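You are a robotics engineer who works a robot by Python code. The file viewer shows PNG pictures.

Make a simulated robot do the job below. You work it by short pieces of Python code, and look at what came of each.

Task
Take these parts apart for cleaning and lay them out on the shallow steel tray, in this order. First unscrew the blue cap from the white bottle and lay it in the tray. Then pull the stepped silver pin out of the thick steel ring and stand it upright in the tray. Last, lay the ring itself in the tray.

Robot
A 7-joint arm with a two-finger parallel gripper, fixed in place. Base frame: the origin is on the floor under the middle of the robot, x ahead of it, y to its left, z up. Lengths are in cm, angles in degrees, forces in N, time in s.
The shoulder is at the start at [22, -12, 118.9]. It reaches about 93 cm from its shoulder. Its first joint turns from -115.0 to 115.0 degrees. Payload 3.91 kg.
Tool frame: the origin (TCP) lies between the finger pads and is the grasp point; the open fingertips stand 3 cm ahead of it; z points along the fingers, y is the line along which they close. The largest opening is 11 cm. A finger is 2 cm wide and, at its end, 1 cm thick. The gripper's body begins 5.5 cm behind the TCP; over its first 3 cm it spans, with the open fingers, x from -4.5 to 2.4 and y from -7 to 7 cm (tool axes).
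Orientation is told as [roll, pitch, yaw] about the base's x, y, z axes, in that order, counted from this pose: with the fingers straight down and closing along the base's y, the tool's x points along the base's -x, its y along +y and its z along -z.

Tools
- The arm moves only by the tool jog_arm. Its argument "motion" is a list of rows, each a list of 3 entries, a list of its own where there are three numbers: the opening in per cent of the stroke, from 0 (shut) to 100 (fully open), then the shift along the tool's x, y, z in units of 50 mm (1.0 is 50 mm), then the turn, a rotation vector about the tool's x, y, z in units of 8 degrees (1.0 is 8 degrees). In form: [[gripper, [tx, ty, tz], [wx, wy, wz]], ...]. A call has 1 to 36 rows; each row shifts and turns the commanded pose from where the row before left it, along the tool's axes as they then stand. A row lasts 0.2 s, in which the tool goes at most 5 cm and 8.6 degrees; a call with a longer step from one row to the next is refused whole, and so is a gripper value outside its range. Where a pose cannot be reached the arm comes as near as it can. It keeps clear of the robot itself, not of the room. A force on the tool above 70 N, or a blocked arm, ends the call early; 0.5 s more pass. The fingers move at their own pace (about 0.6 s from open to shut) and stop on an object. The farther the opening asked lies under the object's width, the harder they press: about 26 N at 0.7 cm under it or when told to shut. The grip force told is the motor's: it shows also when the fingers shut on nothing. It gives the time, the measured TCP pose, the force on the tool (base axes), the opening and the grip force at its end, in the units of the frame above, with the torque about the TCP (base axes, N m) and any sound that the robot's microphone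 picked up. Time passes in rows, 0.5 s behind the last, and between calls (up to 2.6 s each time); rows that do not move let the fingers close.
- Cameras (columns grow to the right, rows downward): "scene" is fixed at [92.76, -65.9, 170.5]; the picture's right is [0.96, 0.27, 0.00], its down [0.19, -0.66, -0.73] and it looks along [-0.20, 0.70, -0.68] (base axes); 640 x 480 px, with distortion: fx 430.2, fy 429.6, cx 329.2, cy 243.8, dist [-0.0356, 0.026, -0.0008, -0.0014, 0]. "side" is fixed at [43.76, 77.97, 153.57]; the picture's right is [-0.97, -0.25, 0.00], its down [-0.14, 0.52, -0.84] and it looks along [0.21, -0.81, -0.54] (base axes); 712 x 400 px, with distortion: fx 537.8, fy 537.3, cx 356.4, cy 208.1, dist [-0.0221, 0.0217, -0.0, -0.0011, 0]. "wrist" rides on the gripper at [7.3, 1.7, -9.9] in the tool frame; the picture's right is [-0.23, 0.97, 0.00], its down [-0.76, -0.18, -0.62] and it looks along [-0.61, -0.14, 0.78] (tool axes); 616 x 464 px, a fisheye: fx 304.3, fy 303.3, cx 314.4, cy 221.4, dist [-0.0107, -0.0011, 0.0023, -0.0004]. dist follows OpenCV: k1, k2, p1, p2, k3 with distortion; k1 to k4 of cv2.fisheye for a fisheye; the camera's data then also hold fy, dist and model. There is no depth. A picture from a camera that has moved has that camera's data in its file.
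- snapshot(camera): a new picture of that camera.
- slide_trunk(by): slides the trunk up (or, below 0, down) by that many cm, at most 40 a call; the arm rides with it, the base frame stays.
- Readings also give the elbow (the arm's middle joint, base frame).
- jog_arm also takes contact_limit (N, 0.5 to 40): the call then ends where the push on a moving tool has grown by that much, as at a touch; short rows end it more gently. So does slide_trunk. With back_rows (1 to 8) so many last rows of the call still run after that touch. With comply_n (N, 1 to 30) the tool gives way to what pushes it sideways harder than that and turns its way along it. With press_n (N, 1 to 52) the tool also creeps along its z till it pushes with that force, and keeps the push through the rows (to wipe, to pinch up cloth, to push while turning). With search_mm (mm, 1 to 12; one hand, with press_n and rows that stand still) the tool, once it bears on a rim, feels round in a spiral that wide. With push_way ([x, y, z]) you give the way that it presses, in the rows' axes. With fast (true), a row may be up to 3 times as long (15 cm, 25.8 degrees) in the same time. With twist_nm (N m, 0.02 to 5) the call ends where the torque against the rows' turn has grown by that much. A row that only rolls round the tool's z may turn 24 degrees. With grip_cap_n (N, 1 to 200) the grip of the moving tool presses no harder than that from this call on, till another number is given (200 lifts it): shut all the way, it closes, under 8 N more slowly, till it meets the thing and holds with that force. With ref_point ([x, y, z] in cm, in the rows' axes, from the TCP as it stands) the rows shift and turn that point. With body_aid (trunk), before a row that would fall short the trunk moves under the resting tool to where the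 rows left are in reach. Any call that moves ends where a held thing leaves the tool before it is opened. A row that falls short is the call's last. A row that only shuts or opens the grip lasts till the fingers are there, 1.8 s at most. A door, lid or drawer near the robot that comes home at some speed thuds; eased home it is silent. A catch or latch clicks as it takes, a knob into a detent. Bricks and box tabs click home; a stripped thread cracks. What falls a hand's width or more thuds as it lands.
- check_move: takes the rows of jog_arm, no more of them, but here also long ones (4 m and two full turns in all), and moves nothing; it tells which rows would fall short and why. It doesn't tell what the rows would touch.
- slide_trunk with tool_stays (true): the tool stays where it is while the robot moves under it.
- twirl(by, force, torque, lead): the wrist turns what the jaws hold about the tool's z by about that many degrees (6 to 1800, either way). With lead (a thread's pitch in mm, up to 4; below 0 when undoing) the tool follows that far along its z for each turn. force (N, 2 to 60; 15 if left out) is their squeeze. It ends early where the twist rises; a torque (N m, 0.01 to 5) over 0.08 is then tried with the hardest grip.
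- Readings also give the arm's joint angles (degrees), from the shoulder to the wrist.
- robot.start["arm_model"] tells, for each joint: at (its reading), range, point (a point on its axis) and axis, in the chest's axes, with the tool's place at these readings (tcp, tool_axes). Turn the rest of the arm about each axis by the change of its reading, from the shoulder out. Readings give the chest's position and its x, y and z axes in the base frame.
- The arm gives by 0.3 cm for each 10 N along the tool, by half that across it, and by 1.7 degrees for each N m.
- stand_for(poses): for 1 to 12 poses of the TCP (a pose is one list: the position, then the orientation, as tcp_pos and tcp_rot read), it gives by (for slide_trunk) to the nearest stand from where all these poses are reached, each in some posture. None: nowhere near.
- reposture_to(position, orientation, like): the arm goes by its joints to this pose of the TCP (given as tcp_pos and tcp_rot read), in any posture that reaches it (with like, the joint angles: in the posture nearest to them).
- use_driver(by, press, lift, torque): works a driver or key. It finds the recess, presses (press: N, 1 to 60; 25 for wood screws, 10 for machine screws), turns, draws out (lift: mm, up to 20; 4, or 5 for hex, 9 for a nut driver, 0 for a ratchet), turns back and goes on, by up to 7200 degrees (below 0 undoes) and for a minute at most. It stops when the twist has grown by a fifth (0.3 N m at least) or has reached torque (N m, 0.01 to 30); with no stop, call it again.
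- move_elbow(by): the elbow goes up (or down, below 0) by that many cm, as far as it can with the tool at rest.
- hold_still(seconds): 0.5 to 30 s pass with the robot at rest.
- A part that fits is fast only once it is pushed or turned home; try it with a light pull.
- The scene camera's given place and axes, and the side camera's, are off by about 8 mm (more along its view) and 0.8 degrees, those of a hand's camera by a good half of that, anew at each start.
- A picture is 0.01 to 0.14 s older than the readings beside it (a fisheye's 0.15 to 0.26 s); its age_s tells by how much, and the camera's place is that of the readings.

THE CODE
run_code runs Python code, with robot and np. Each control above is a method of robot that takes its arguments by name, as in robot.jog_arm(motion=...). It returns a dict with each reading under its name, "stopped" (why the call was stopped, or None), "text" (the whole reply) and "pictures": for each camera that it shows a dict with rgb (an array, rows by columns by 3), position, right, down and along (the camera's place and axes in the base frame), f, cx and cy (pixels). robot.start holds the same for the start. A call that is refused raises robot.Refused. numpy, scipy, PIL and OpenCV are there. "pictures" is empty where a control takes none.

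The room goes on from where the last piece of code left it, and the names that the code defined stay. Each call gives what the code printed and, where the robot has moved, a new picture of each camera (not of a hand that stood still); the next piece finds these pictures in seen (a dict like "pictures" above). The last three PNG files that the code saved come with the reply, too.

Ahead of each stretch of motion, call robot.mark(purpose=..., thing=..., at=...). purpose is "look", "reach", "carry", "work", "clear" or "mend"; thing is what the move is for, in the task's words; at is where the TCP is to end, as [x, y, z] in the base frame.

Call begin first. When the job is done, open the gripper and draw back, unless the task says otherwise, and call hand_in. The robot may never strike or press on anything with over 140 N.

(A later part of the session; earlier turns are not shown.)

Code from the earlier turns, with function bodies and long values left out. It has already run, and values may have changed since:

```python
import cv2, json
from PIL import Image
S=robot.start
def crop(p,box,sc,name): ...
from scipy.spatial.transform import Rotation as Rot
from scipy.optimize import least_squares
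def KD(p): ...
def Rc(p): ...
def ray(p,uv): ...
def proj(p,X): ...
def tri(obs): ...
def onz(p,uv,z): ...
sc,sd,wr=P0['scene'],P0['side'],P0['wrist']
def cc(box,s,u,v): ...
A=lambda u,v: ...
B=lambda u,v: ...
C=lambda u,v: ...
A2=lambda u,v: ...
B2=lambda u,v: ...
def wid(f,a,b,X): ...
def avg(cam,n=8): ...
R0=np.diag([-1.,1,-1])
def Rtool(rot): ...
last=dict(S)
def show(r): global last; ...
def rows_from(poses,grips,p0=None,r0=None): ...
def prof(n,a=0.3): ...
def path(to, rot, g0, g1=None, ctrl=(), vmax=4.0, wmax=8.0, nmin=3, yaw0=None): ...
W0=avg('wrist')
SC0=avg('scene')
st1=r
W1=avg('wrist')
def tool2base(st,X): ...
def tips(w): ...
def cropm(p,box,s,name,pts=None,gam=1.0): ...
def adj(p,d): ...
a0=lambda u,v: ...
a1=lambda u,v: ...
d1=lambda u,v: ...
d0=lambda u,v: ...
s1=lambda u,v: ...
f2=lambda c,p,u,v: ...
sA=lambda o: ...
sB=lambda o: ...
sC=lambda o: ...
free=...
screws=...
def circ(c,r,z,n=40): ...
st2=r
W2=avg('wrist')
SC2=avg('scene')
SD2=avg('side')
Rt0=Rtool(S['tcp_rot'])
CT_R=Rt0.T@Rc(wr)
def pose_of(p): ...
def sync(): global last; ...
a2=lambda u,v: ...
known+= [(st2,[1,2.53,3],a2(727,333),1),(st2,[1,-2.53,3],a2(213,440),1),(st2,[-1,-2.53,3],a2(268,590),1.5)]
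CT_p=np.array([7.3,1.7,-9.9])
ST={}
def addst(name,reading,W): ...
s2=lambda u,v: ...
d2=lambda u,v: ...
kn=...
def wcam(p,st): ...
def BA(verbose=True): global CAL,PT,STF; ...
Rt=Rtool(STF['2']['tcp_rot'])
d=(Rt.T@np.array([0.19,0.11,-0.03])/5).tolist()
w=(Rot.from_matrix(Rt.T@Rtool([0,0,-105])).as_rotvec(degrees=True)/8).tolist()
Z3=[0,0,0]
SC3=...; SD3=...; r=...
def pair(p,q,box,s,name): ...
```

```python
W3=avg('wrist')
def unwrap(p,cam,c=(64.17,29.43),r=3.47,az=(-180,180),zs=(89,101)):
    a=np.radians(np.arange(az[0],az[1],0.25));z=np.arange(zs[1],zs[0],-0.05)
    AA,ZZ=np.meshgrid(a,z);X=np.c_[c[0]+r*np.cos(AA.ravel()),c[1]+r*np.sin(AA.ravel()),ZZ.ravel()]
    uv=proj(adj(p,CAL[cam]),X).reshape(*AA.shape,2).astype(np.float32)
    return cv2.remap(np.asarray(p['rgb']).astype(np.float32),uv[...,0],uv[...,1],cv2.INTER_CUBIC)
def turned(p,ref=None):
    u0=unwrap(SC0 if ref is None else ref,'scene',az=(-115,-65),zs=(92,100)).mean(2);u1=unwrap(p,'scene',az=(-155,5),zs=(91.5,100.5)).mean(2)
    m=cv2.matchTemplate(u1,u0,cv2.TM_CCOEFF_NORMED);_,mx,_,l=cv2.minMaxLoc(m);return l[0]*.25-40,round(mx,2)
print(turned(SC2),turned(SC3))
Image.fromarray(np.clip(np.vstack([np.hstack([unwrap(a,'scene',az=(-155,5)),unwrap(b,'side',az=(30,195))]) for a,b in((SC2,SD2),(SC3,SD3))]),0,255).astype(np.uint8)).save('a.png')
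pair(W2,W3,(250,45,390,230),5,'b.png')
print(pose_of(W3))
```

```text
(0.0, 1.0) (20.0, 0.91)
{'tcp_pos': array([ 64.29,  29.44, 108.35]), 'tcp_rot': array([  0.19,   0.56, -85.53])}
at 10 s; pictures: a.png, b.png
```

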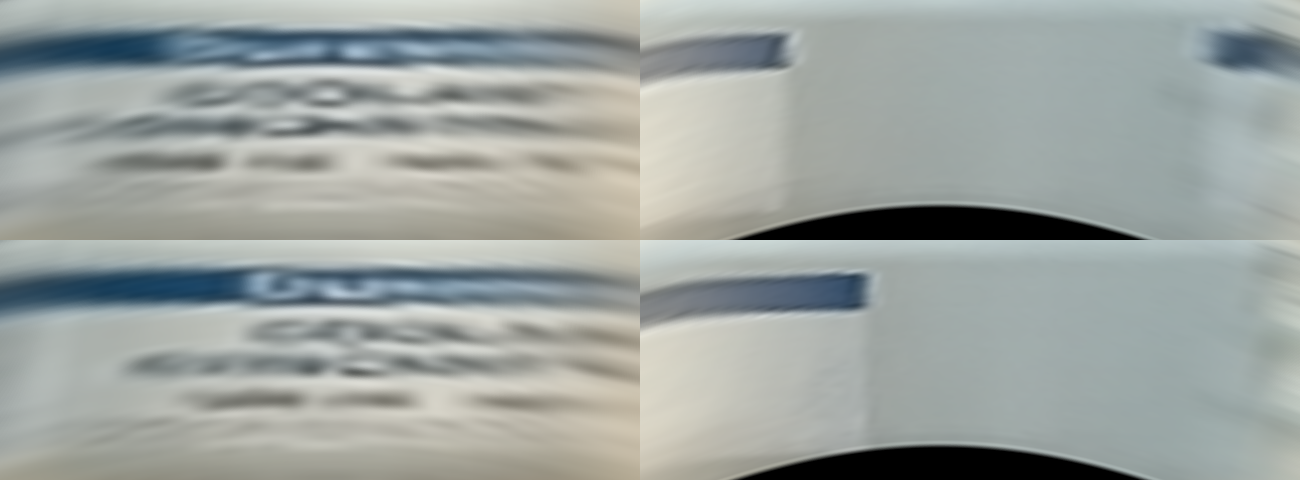

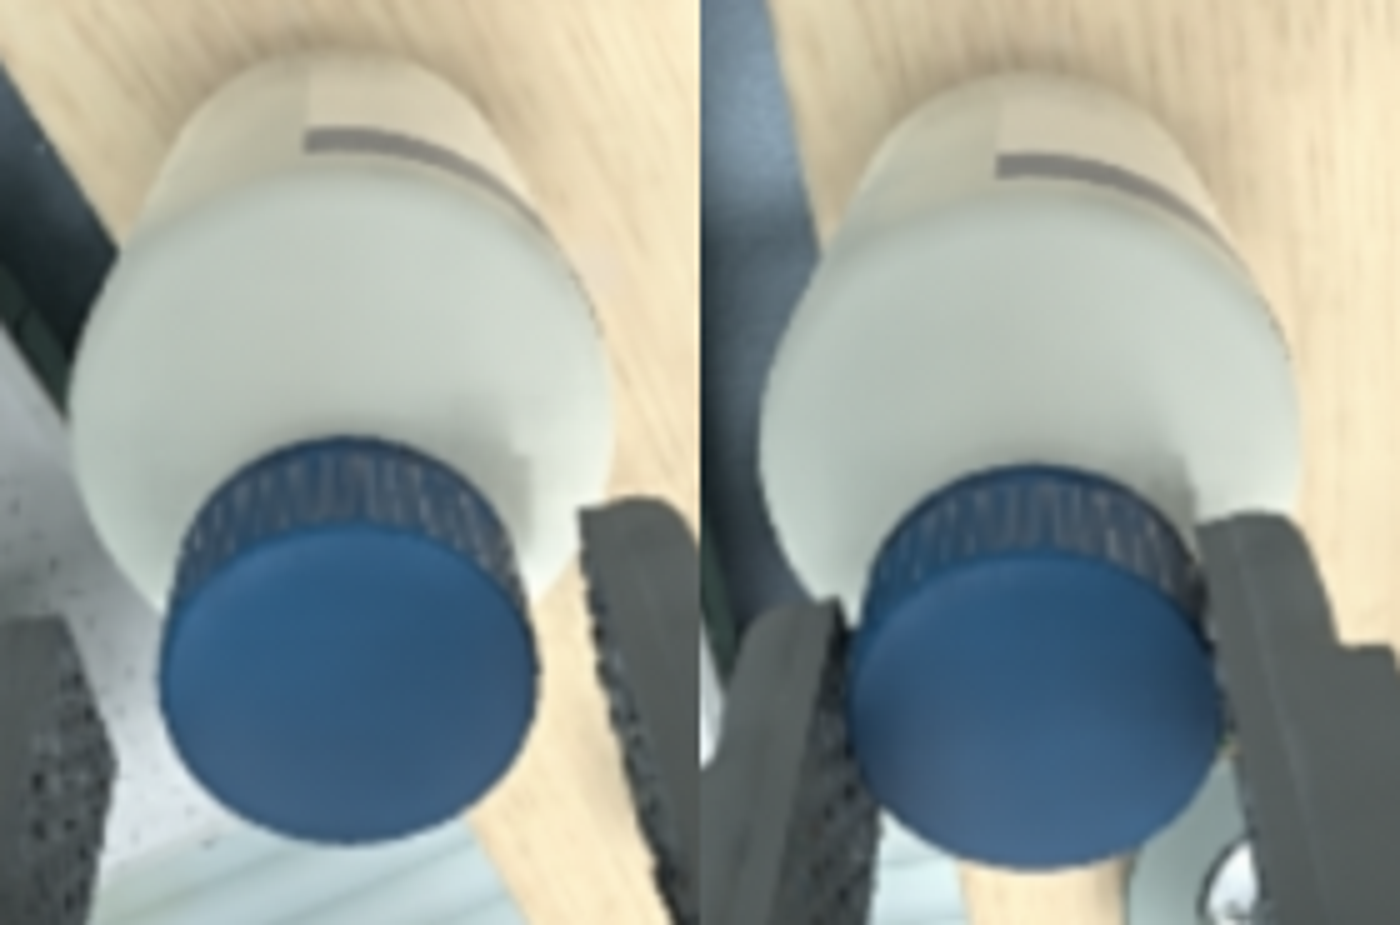

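```python
robot.mark(purpose='work',thing='blue cap',at=[64.2,29.42,108.35])
r=show(robot.jog_arm(motion=[[0,Z3,Z3]]*4+[[0,Z3,[0,0,-0.25]]]*3,press_n=38))
SC4=avg('scene');SD4=avg('side');W4=avg('wrist')
print(turned(SC4),pose_of(W4))
pair(W3,W4,(250,45,390,230),5,'a.png');pair(SD3,SD4,(255,255,355,400),6,'b.png')
```

```text
time: 11.3
tcp_pos: [64.43, 29.56, 108.29]
tcp_rot: [0.5, 0.7, -79.7]
wrist_force: [-0.6, -0.6, 37.4]
moment: [0.06, 0.1, -0.28]
grip_width: 3.44
grip_force: 25.7
joint angles: [-54.4, 43.8, -16.2, 80.7, 13.7, 56.7, 114.9]
joints allow a turn about the tool's z of: [80.0, -330.0]
trunk travel left (down, up): [-76.4, 22.6]
stopped: None
(26.75, 0.9) {'tcp_pos': array([ 64.15,  29.45, 108.34]), 'tcp_rot': array([  0.45,   0.54, -79.64])}
at 11 s; pictures: scene, wrist, side, a.png, b.png
```

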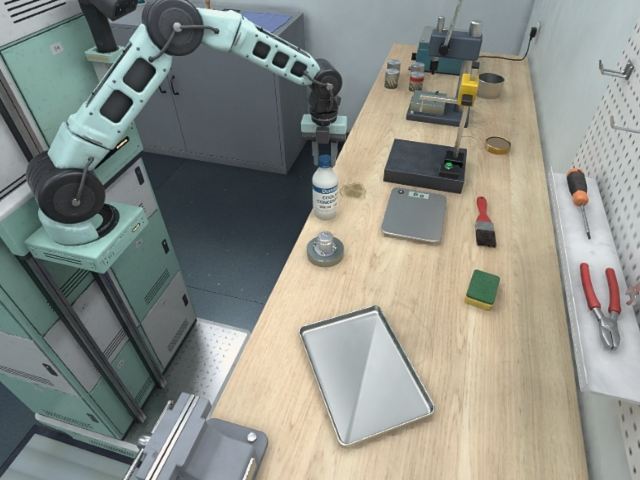

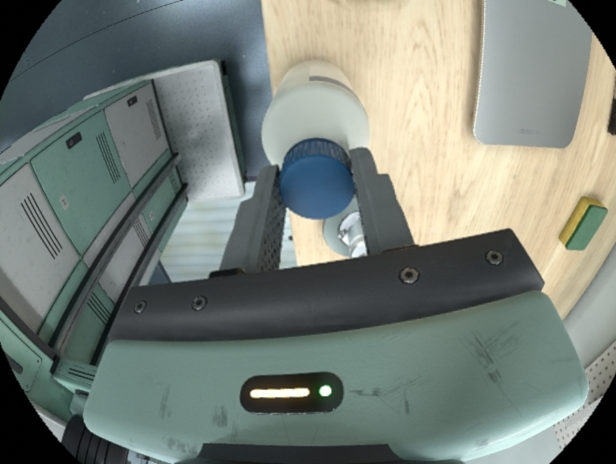

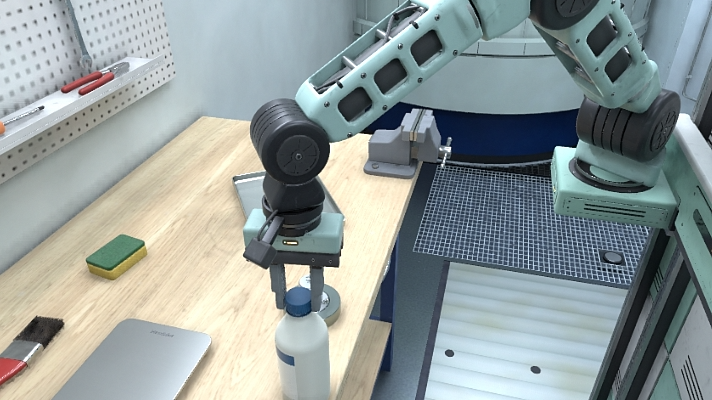

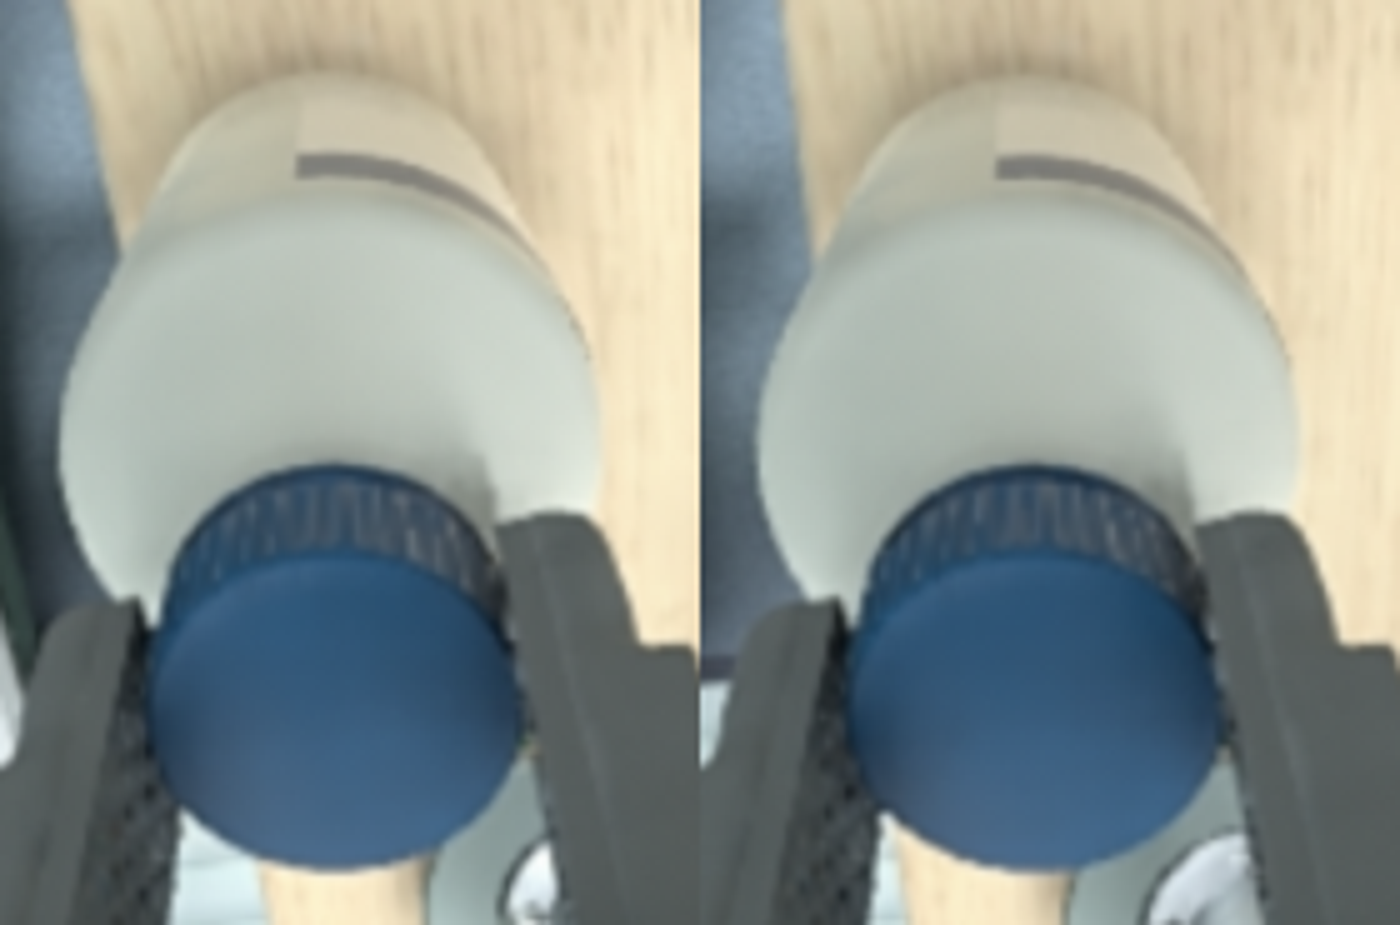

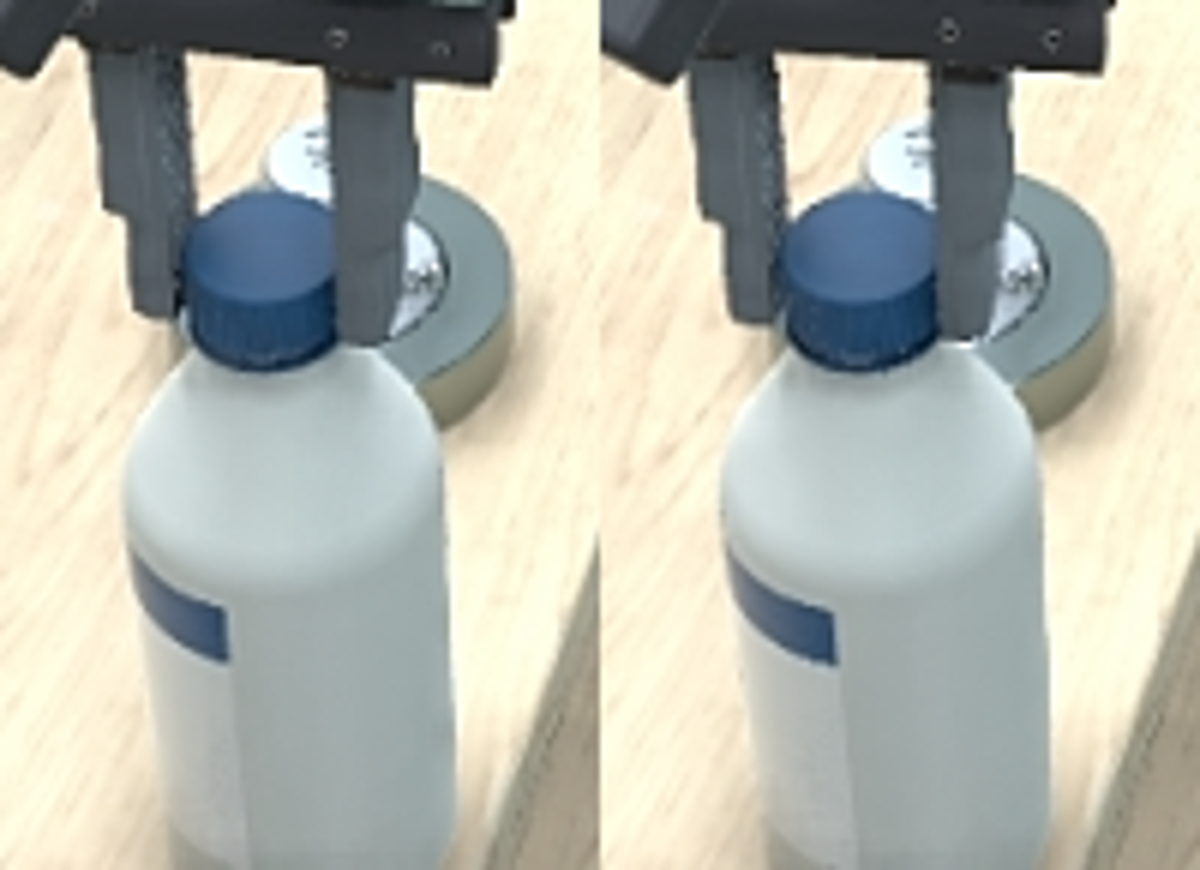

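```python
robot.mark(purpose='mend',thing='white bottle',at=[64.2,29.42,108.4])
sync();Rt=Rtool(last['tcp_rot'])
lev=Rot.from_matrix(Rt.T@Rtool([0,0,last['tcp_rot'][2]])).as_rotvec(degrees=True)/8
r=show(robot.jog_arm(motion=[[0,[0,0,-0.11],(lev*0.3).tolist()]]*2+[[0,Z3,[0,0,x]] for x in (0.5,1,1,1,0.5)]))
print(turned(avg('scene',3)))
robot.mark(purpose='work',thing='blue cap',at=[64.2,29.42,108.35])
r=show(robot.jog_arm(motion=[[0,Z3,Z3]]*6+[[0,Z3,[0,0,-0.4]]]*3,press_n=52))
SC5=avg('scene');SD5=avg('side');W5=avg('wrist')
print(turned(SC5),pose_of(W5))
pair(W4,W5,(250,45,390,230),5,'a.png');pair(SD2,SD5,(255,255,355,400),6,'b.png')
```

```text
time: 13.0
tcp_pos: [64.39, 29.57, 108.3]
tcp_rot: [0.5, 0.5, -110.7]
wrist_force: [-0.6, 0.2, 15.3]
moment: [0.17, -0.11, 0.15]
grip_width: 3.44
grip_force: 26.4
joint angles: [-59.2, 44.8, -23.8, 80.9, 19.3, 57.7, 142.0]
joints allow a turn about the tool's z of: [50.0, -360.0]
trunk travel left (down, up): [-76.4, 22.6]
stopped: None
(-4.5, 0.89)
time: 15.2
tcp_pos: [64.32, 29.55, 107.54]
tcp_rot: [0.3, 0.7, -102.4]
wrist_force: [-1.7, -0.4, 44.9]
moment: [0.07, 0.08, -0.38]
grip_width: 3.44
grip_force: 26.0
joint angles: [-57.4, 45.2, -21.4, 80.8, 18.2, 56.7, 134.4]
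joints allow a turn about the tool's z of: [60.0, -360.0]
trunk travel left (down, up): [-76.4, 22.6]
stopped: None
(-0.5, 0.87) {'tcp_pos': array([ 64.46,  29.59, 107.48]), 'tcp_rot': array([   0.26,    0.72, -102.32])}
at 15 s; pictures: scene, wrist, side, a.png, b.png
```

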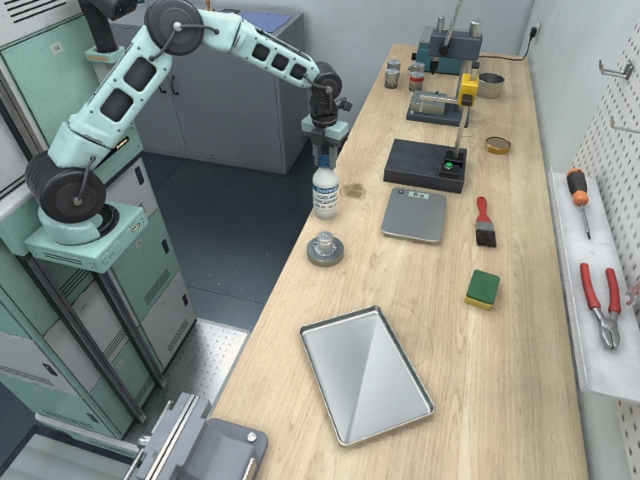

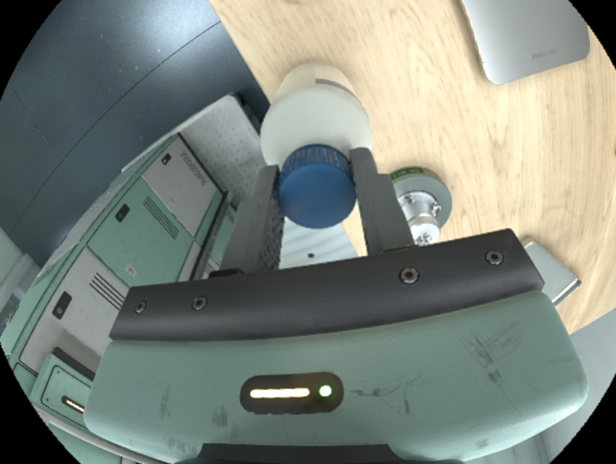

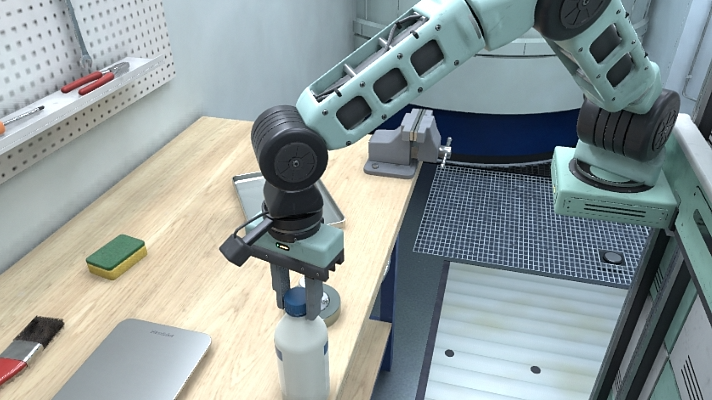

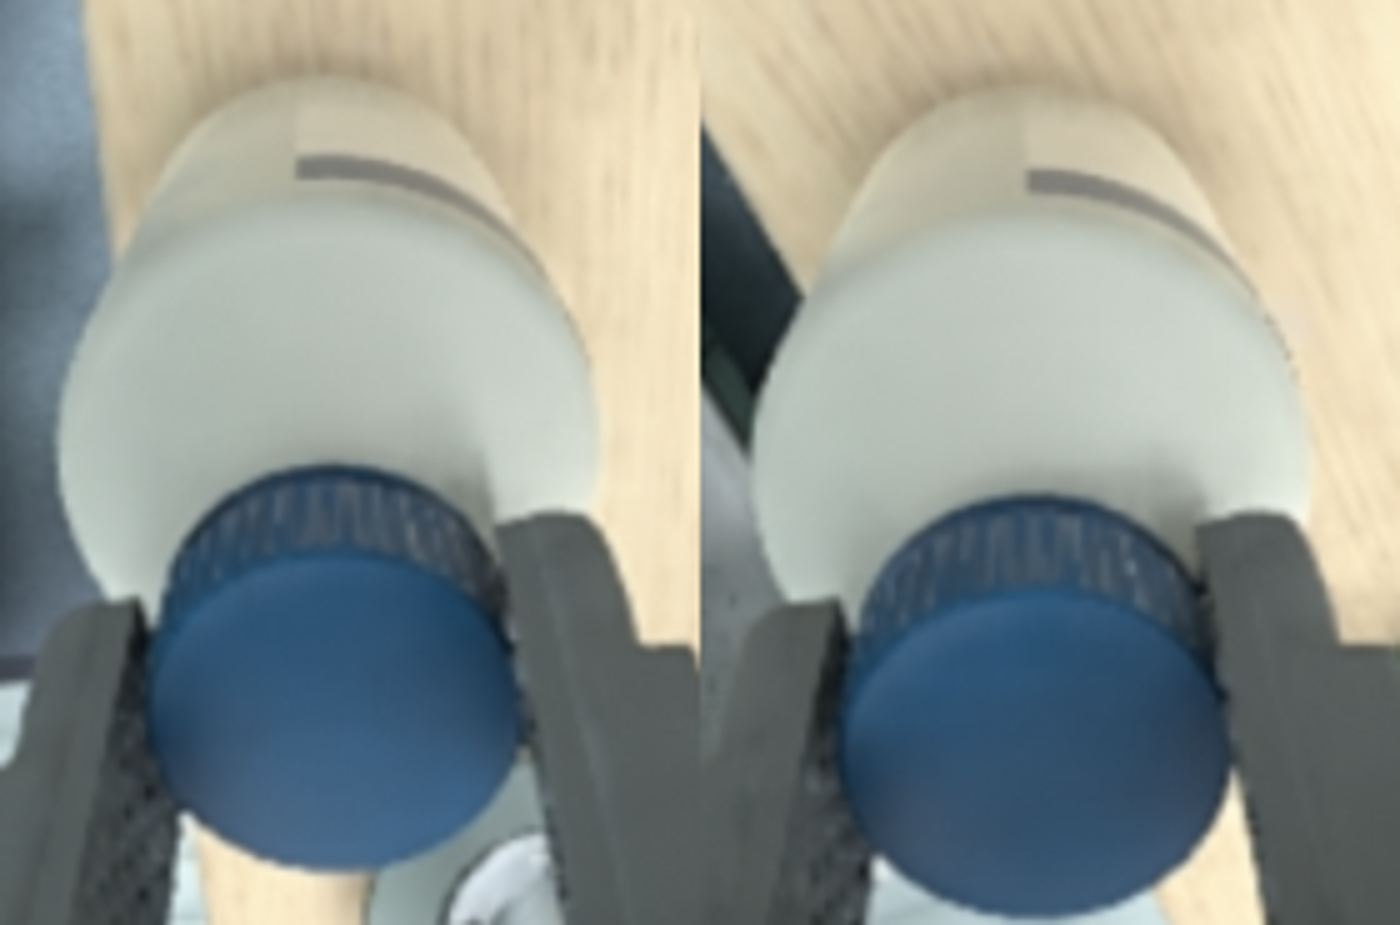

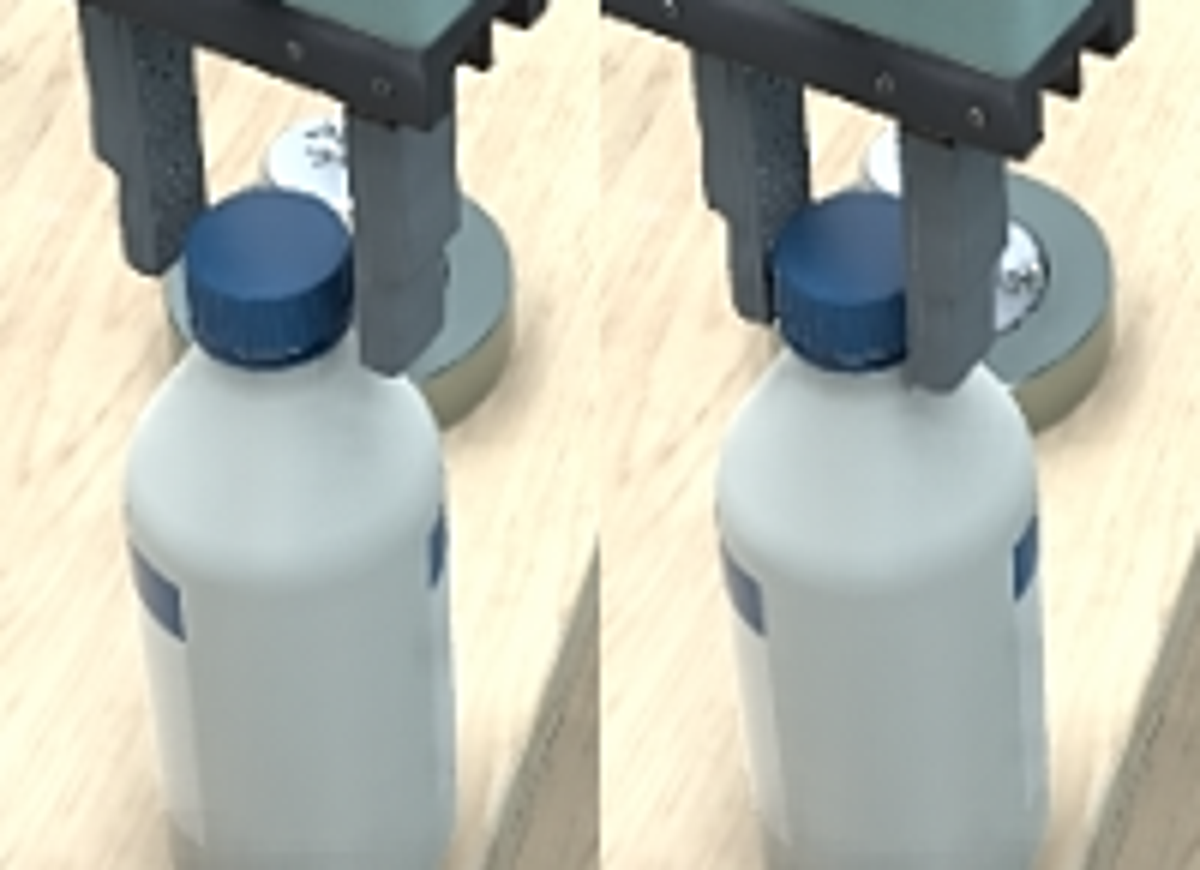

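```python
I0=dict(tcp_pos=np.zeros(3),tcp_rot=np.zeros(3))
def handcam(W): return adj(wcam(W,I0),CAL['wrist'])
def fitcap(W,r=1.75):
    a=np.asarray(W['rgb']).astype(np.float32);s=4
    up=cv2.resize(a[125:240,270:370],None,fx=s,fy=s,interpolation=cv2.INTER_CUBIC)
    m=((up[...,2]-up[...,0])/(up.sum(2)+1)>0.13).astype(np.uint8)
    cs=max(cv2.findContours(m,cv2.RETR_EXTERNAL,cv2.CHAIN_APPROX_NONE)[0],key=cv2.contourArea)[:,0]
    uv=(cs+.5)/s-.5+[270,125];return uv[:,1].min(),uv[:,1].max(),uv[:,0].min(),uv[:,0].max()
def capmodel(W,x):
    uv=proj(handcam(W),np.vstack([circ(x,1.76,x[2]-.08,180),circ(x,1.76,x[2]-1.85,180)]));return uv[:,1].min(),uv[:,1].max(),uv[:,0].min(),uv[:,0].max()
def unw(W,c,r,zs,az=(110,230),dz=0.01):
    a=np.radians(np.arange(az[0],az[1],0.1));z=np.arange(zs[1],zs[0],-dz)
    AA,ZZ=np.meshgrid(a,z);X=np.c_[c[0]+r*np.cos(AA.ravel()),c[1]+r*np.sin(AA.ravel()),ZZ.ravel()]
    uv=proj(handcam(W),X).reshape(*AA.shape,2).astype(np.float32)
    return cv2.remap(np.asarray(W['rgb']).astype(np.float32),uv[...,0],uv[...,1],cv2.INTER_CUBIC)
U=[]
for W,zt in((W3,-1.45),(W4,-1.42),(W5,-0.62)):
    ob=np.array(fitcap(W));o=least_squares(lambda x:np.array(capmodel(W,[x[0],x[1],zt]))-ob,[0,0],diff_step=None);print(ob,o.x,o.fun)
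    u=unw(W,o.x,1.76,(zt-2.0,zt+0.1));U.append(u)
    pr=u[50:150].mean((0,2));pr=pr-cv2.GaussianBlur(pr[None],(0,0),60)[0];az=np.arange(110,230,.1);wn=np.exp(-((az-168)/25)**2)
    F=[(abs((pr*wn*np.exp(-1j*n*np.radians(az-168))).sum()),n,np.degrees(np.angle((pr*wn*np.exp(-1j*n*np.radians(az-168))).sum()))/n) for n in range(24,120)];print(max(F))
Image.fromarray(np.clip((np.vstack(U)-30)*3,0,255).astype(np.uint8)).save('a.png')
crop(SD5,(70,220,170,295),9,'b.png');crop(SC5,(450,255,520,320),10,'c.png')
```

```text
[138.12 217.12 277.12 354.12] [-0.03 -0.05] [-0.44  0.43  0.49 -0.49]
(np.float64(731.8322306415636), 38, np.float64(-4.50295319451864))
[138.12 217.88 277.12 354.38] [-0.03 -0.05] [-0.16  0.09  0.55 -0.55]
(np.float64(1030.8759767221231), 37, np.float64(-4.3138376178074465))
[144.38 227.62 275.88 355.12] [-0.05 -0.05] [-0.19  0.31 -0.35  0.35]
(np.float64(883.1525517543516), 37, np.float64(2.451018607192244))
at 15 s; pictures: a.png, b.png, c.png
```

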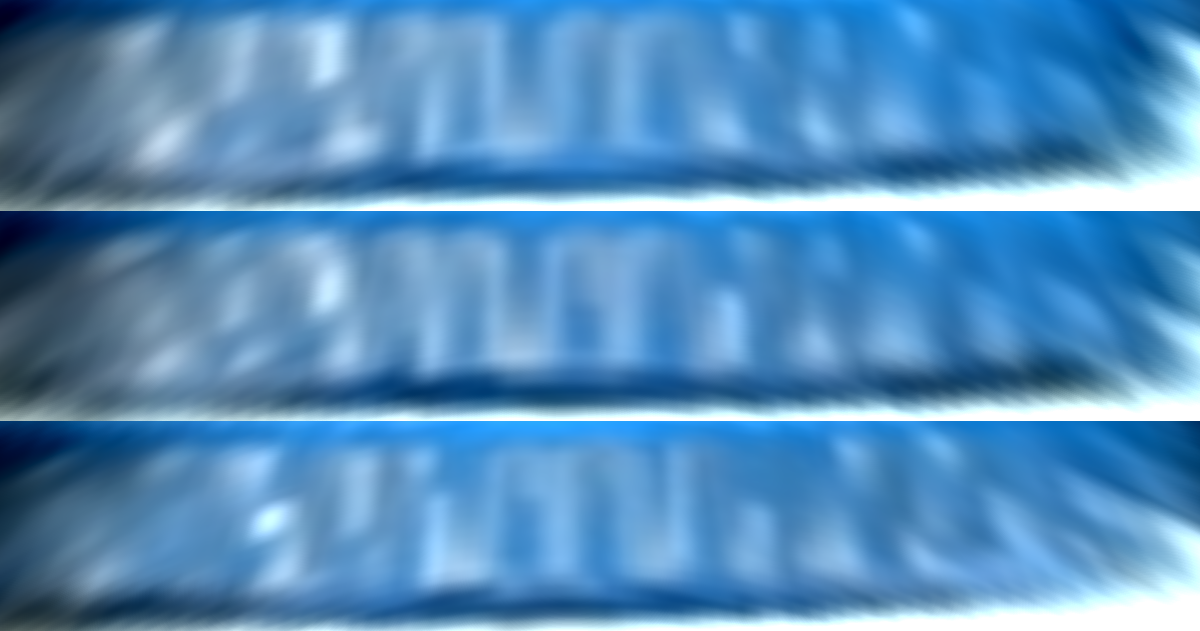

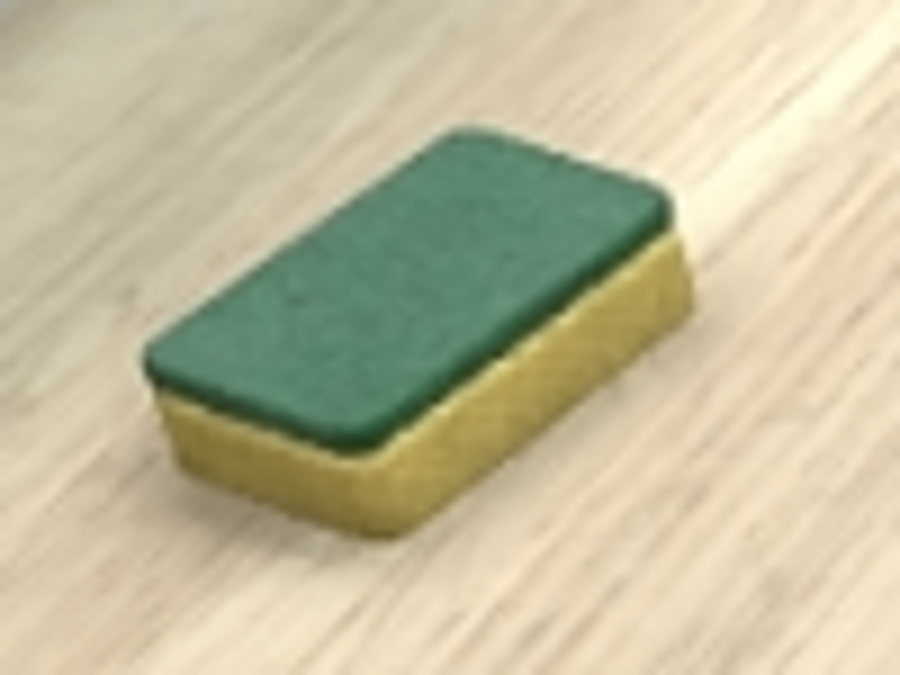

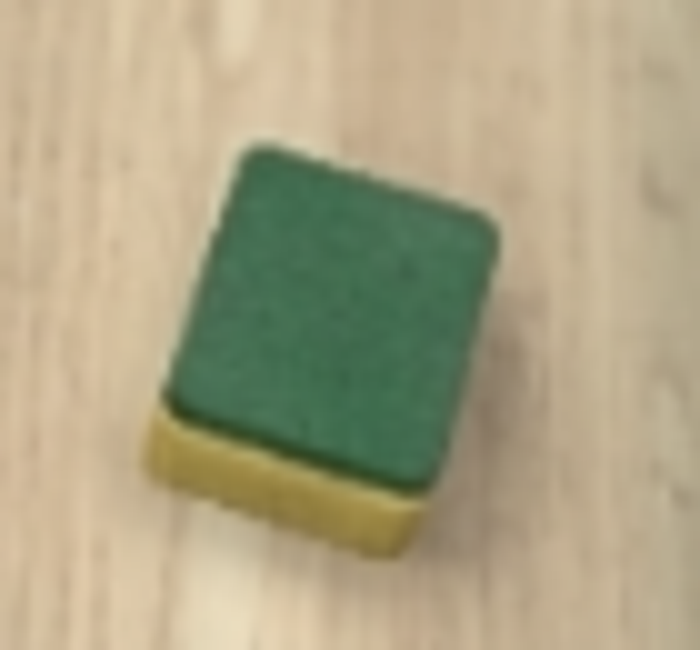

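```python
robot.mark(purpose='mend',thing='blue cap',at=[64.38,29.55,110.4])
r=show(robot.jog_arm(motion=[[0,Z3,Z3]]*5,press_n=2))
if abs(r['wrist_force'][2])<8:
    p=np.array(r['tcp_pos']);y=r['tcp_rot'][2];ro=np.array(r['tcp_rot'])
    ps=[(p,ro)]+[([p[0],p[1],p[2]+(110.4-p[2])*s],ro*[1-s,1-s,1]) for s in (0.2,0.55,0.85,1,1)]
    r=show(robot.jog_arm(motion=rows_from(ps,[40,40,40,40,40,20])))
    W6=avg('wrist');SC6=avg('scene');SD6=avg('side');print(pose_of(W6),turned(SC6))
    pair(W5,W6,(250,45,390,230),5,'a.png');pair(SD2,SD6,(255,255,355,400),6,'b.png');pair(SC2,SC6,(290,125,360,230),8,'c.png')
```

```text
time: 16.4
tcp_pos: [64.29, 29.53, 107.68]
tcp_rot: [0.2, 0.2, -101.7]
wrist_force: [1.2, -0.1, 0.1]
mean force: [0.59, 1.01, 13.48]
moment: [0.19, -0.18, -0.02]
grip_width: 3.41
grip_force: 25.9
joint angles: [-57.6, 44.9, -21.4, 81.1, 17.8, 56.9, 134.1]
joints allow a turn about the tool's z of: [60.0, -350.0]
trunk travel left (down, up): [-76.4, 22.6]
stopped: None
time: 19.0
tcp_pos: [64.19, 29.47, 110.22]
tcp_rot: [-0.2, -0.5, -101.7]
wrist_force: [0.5, -0.9, -0.1]
moment: [-0.03, -0.02, -0.01]
grip_width: 2.23
grip_force: 0.0
joint angles: [-57.9, 43.5, -22.0, 79.0, 16.9, 61.2, 134.8]
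joints allow a turn about the tool's z of: [60.0, -350.0]
trunk travel left (down, up): [-76.4, 22.6]
stopped: None
{'tcp_pos': array([ 64.29,  29.49, 110.23]), 'tcp_rot': array([  -0.15,   -0.6 , -101.48])} (-2.25, 0.91)
at 19 s; pictures: scene, wrist, side, a.png, b.png, c.png
```

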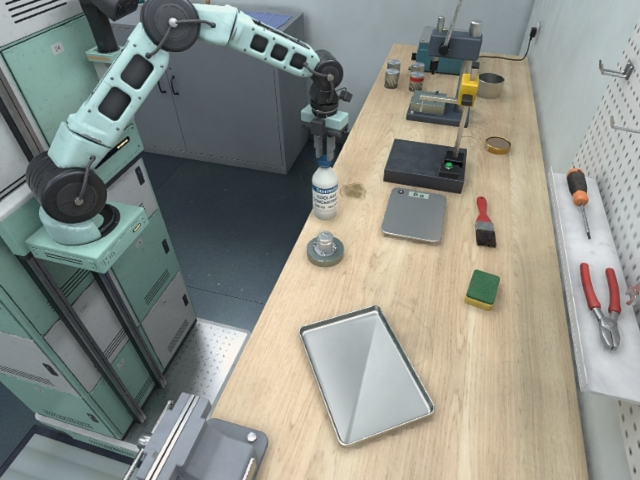

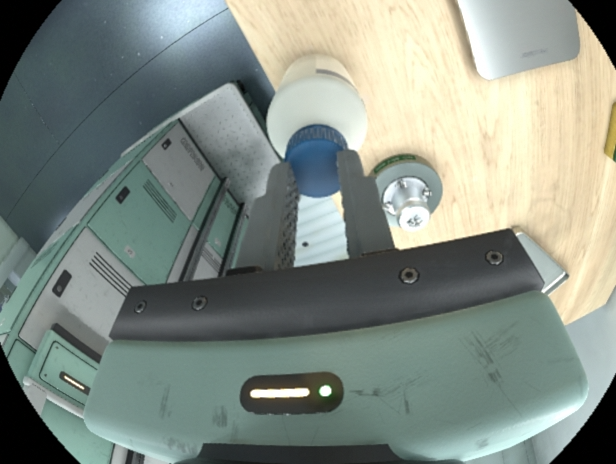

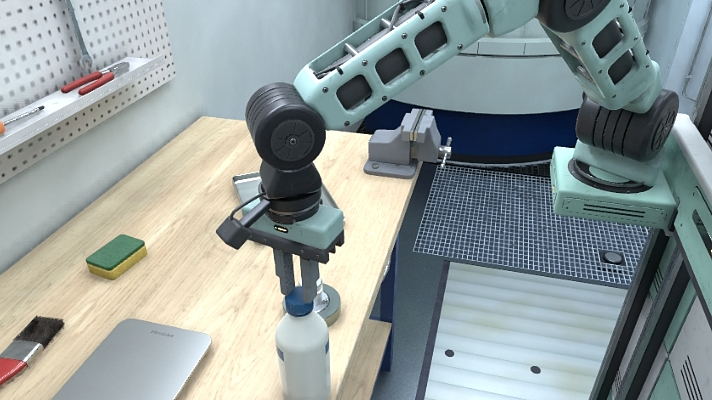

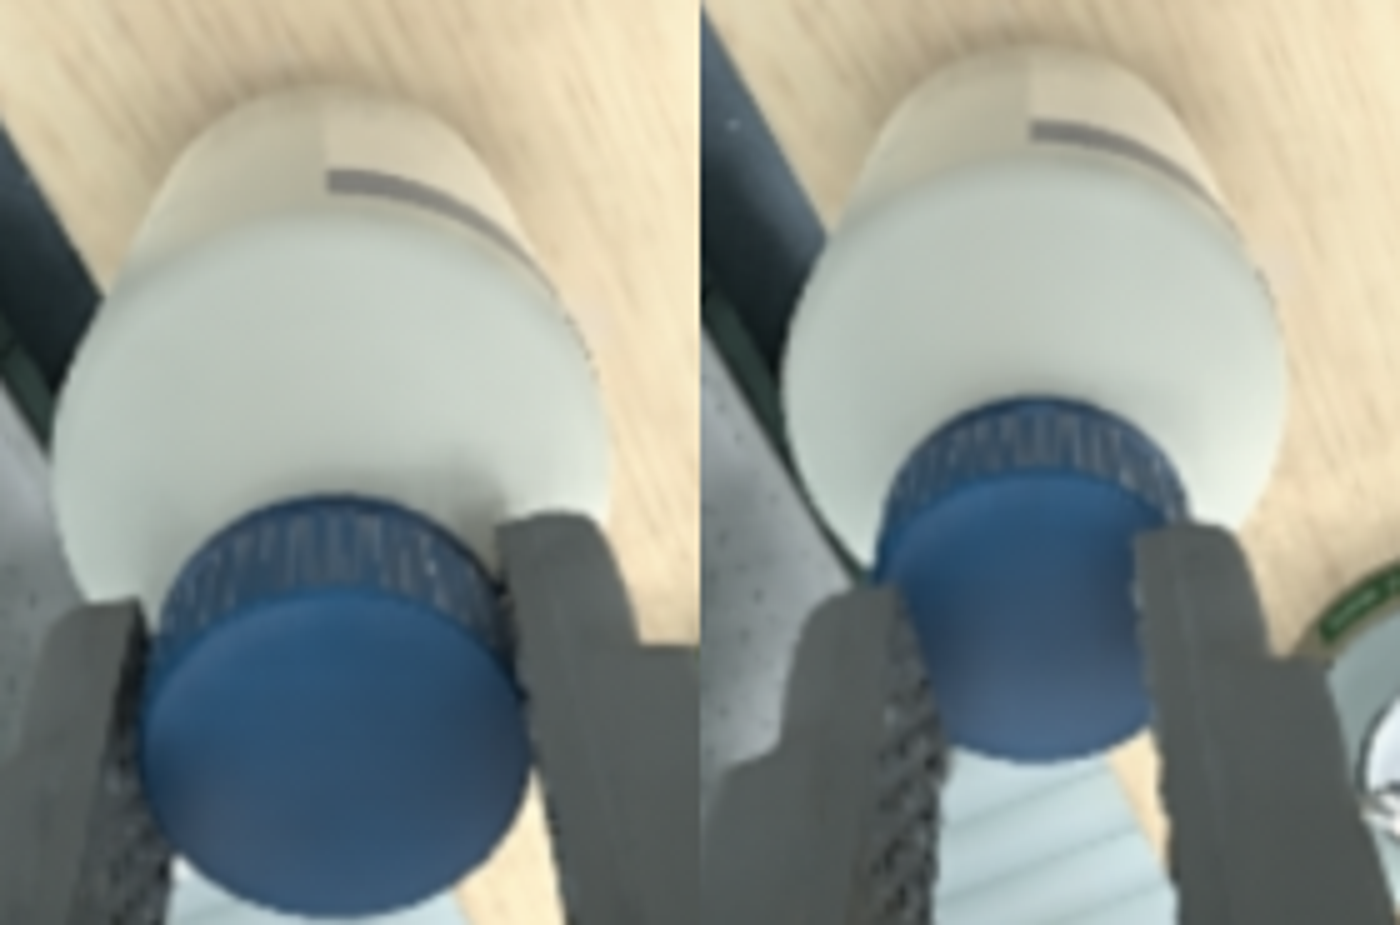

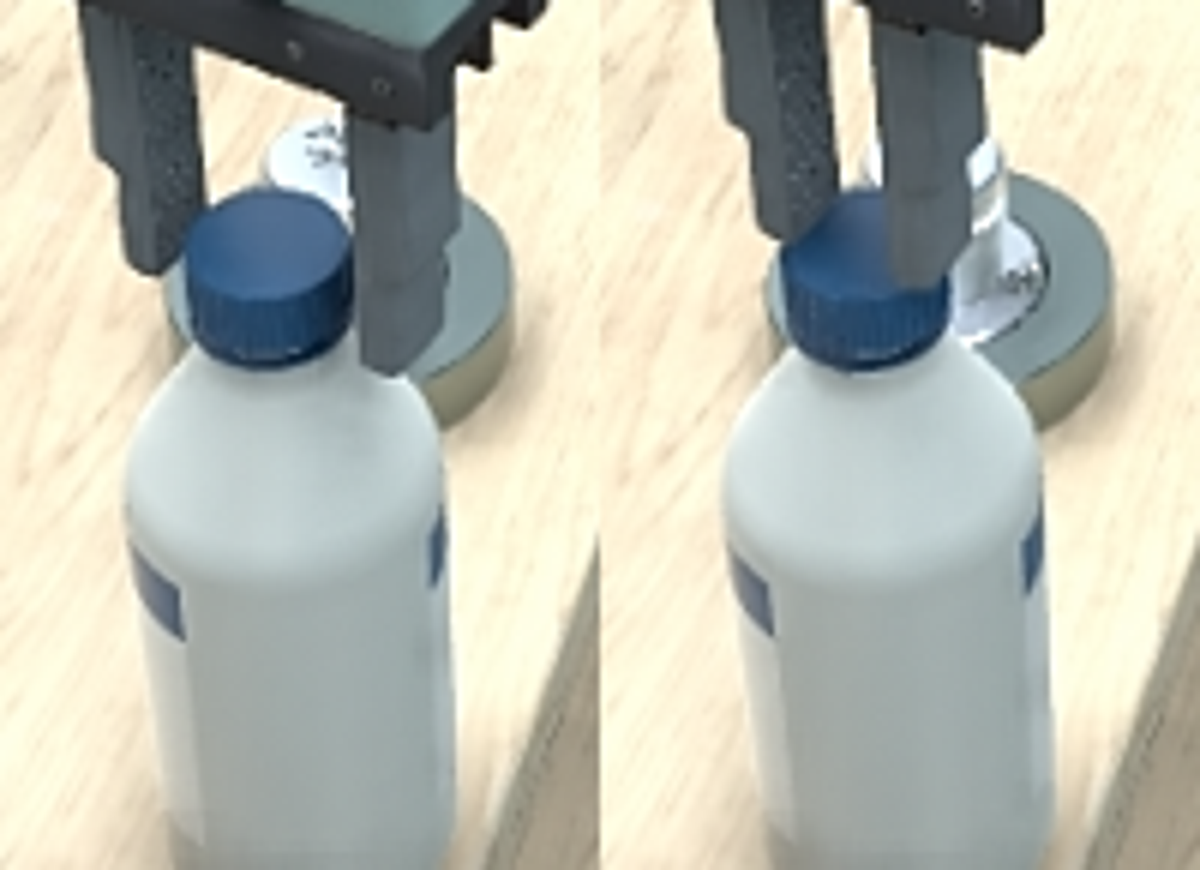

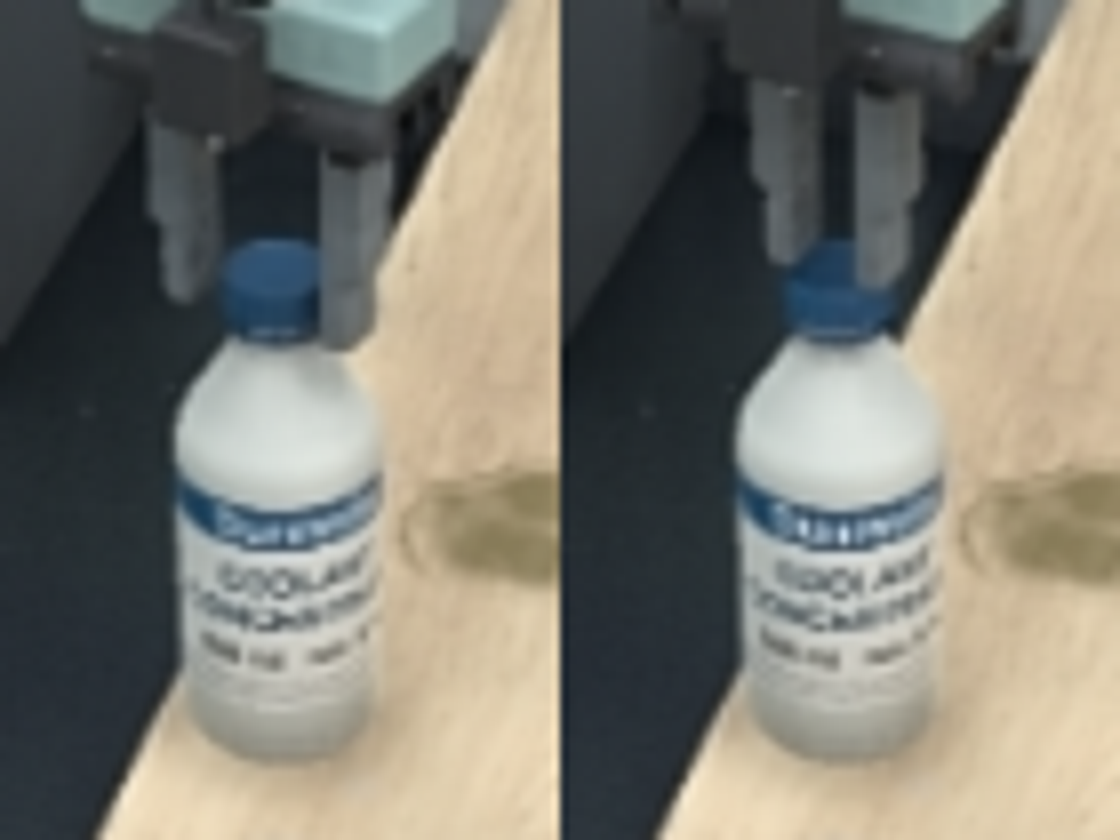

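```python
robot.mark(purpose='work',thing='blue cap',at=[64.25,29.5,109.85])
r=show(robot.jog_arm(motion=[[20,[0,0,0.08],Z3]]*5))
F=r['wrist_force'][2]
if 25<F<64 and r['tcp_pos'][2]>109.4:
    k=F/1.65;dz=(63-F)/k;print(k,dz)
    r=show(robot.jog_arm(motion=[[20,[0,0,dz/10],Z3]]*2+[[20,Z3,[0,0,-x]] for x in (.25,.5,.5,.5)]))
W7=avg('wrist');SC7=avg('scene');SD7=avg('side');print(pose_of(W7),turned(SC7))
pair(W6,W7,(250,45,390,230),5,'a.png');pair(SD6,SD7,(255,255,355,400),6,'b.png');pair(SC6,SC7,(290,125,360,230),8,'c.png')
```

```text
time: 20.2
tcp_pos: [64.29, 29.49, 110.15]
tcp_rot: [0.0, 0.1, -101.7]
wrist_force: [-5.0, -3.5, 38.9]
moment: [-0.1, 0.17, -0.02]
grip_width: 2.24
grip_force: 0.1
joint angles: [-57.6, 43.7, -21.8, 79.1, 17.2, 60.4, 134.5]
joints allow a turn about the tool's z of: [60.0, -350.0]
trunk travel left (down, up): [-76.4, 22.6]
stopped: None
23.575757575757578 1.022236503856041
time: 21.8
tcp_pos: [64.43, 29.39, 109.99]
tcp_rot: [0.6, 0.5, -88.4]
wrist_force: [-3.2, -2.9, 62.1]
moment: [-0.17, 0.32, -0.42]
grip_width: 2.23
grip_force: 0.1
joint angles: [-55.7, 43.0, -18.6, 79.6, 14.7, 59.1, 122.8]
joints allow a turn about the tool's z of: [70.0, -340.0]
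trunk travel left (down, up): [-76.4, 22.6]
stopped: None
{'tcp_pos': array([ 64.26,  29.41, 110.02]), 'tcp_rot': array([  0.56,   0.45, -88.31])} (5.0, 0.96)
at 22 s; pictures: scene, wrist, side, a.png, b.png, c.png
```

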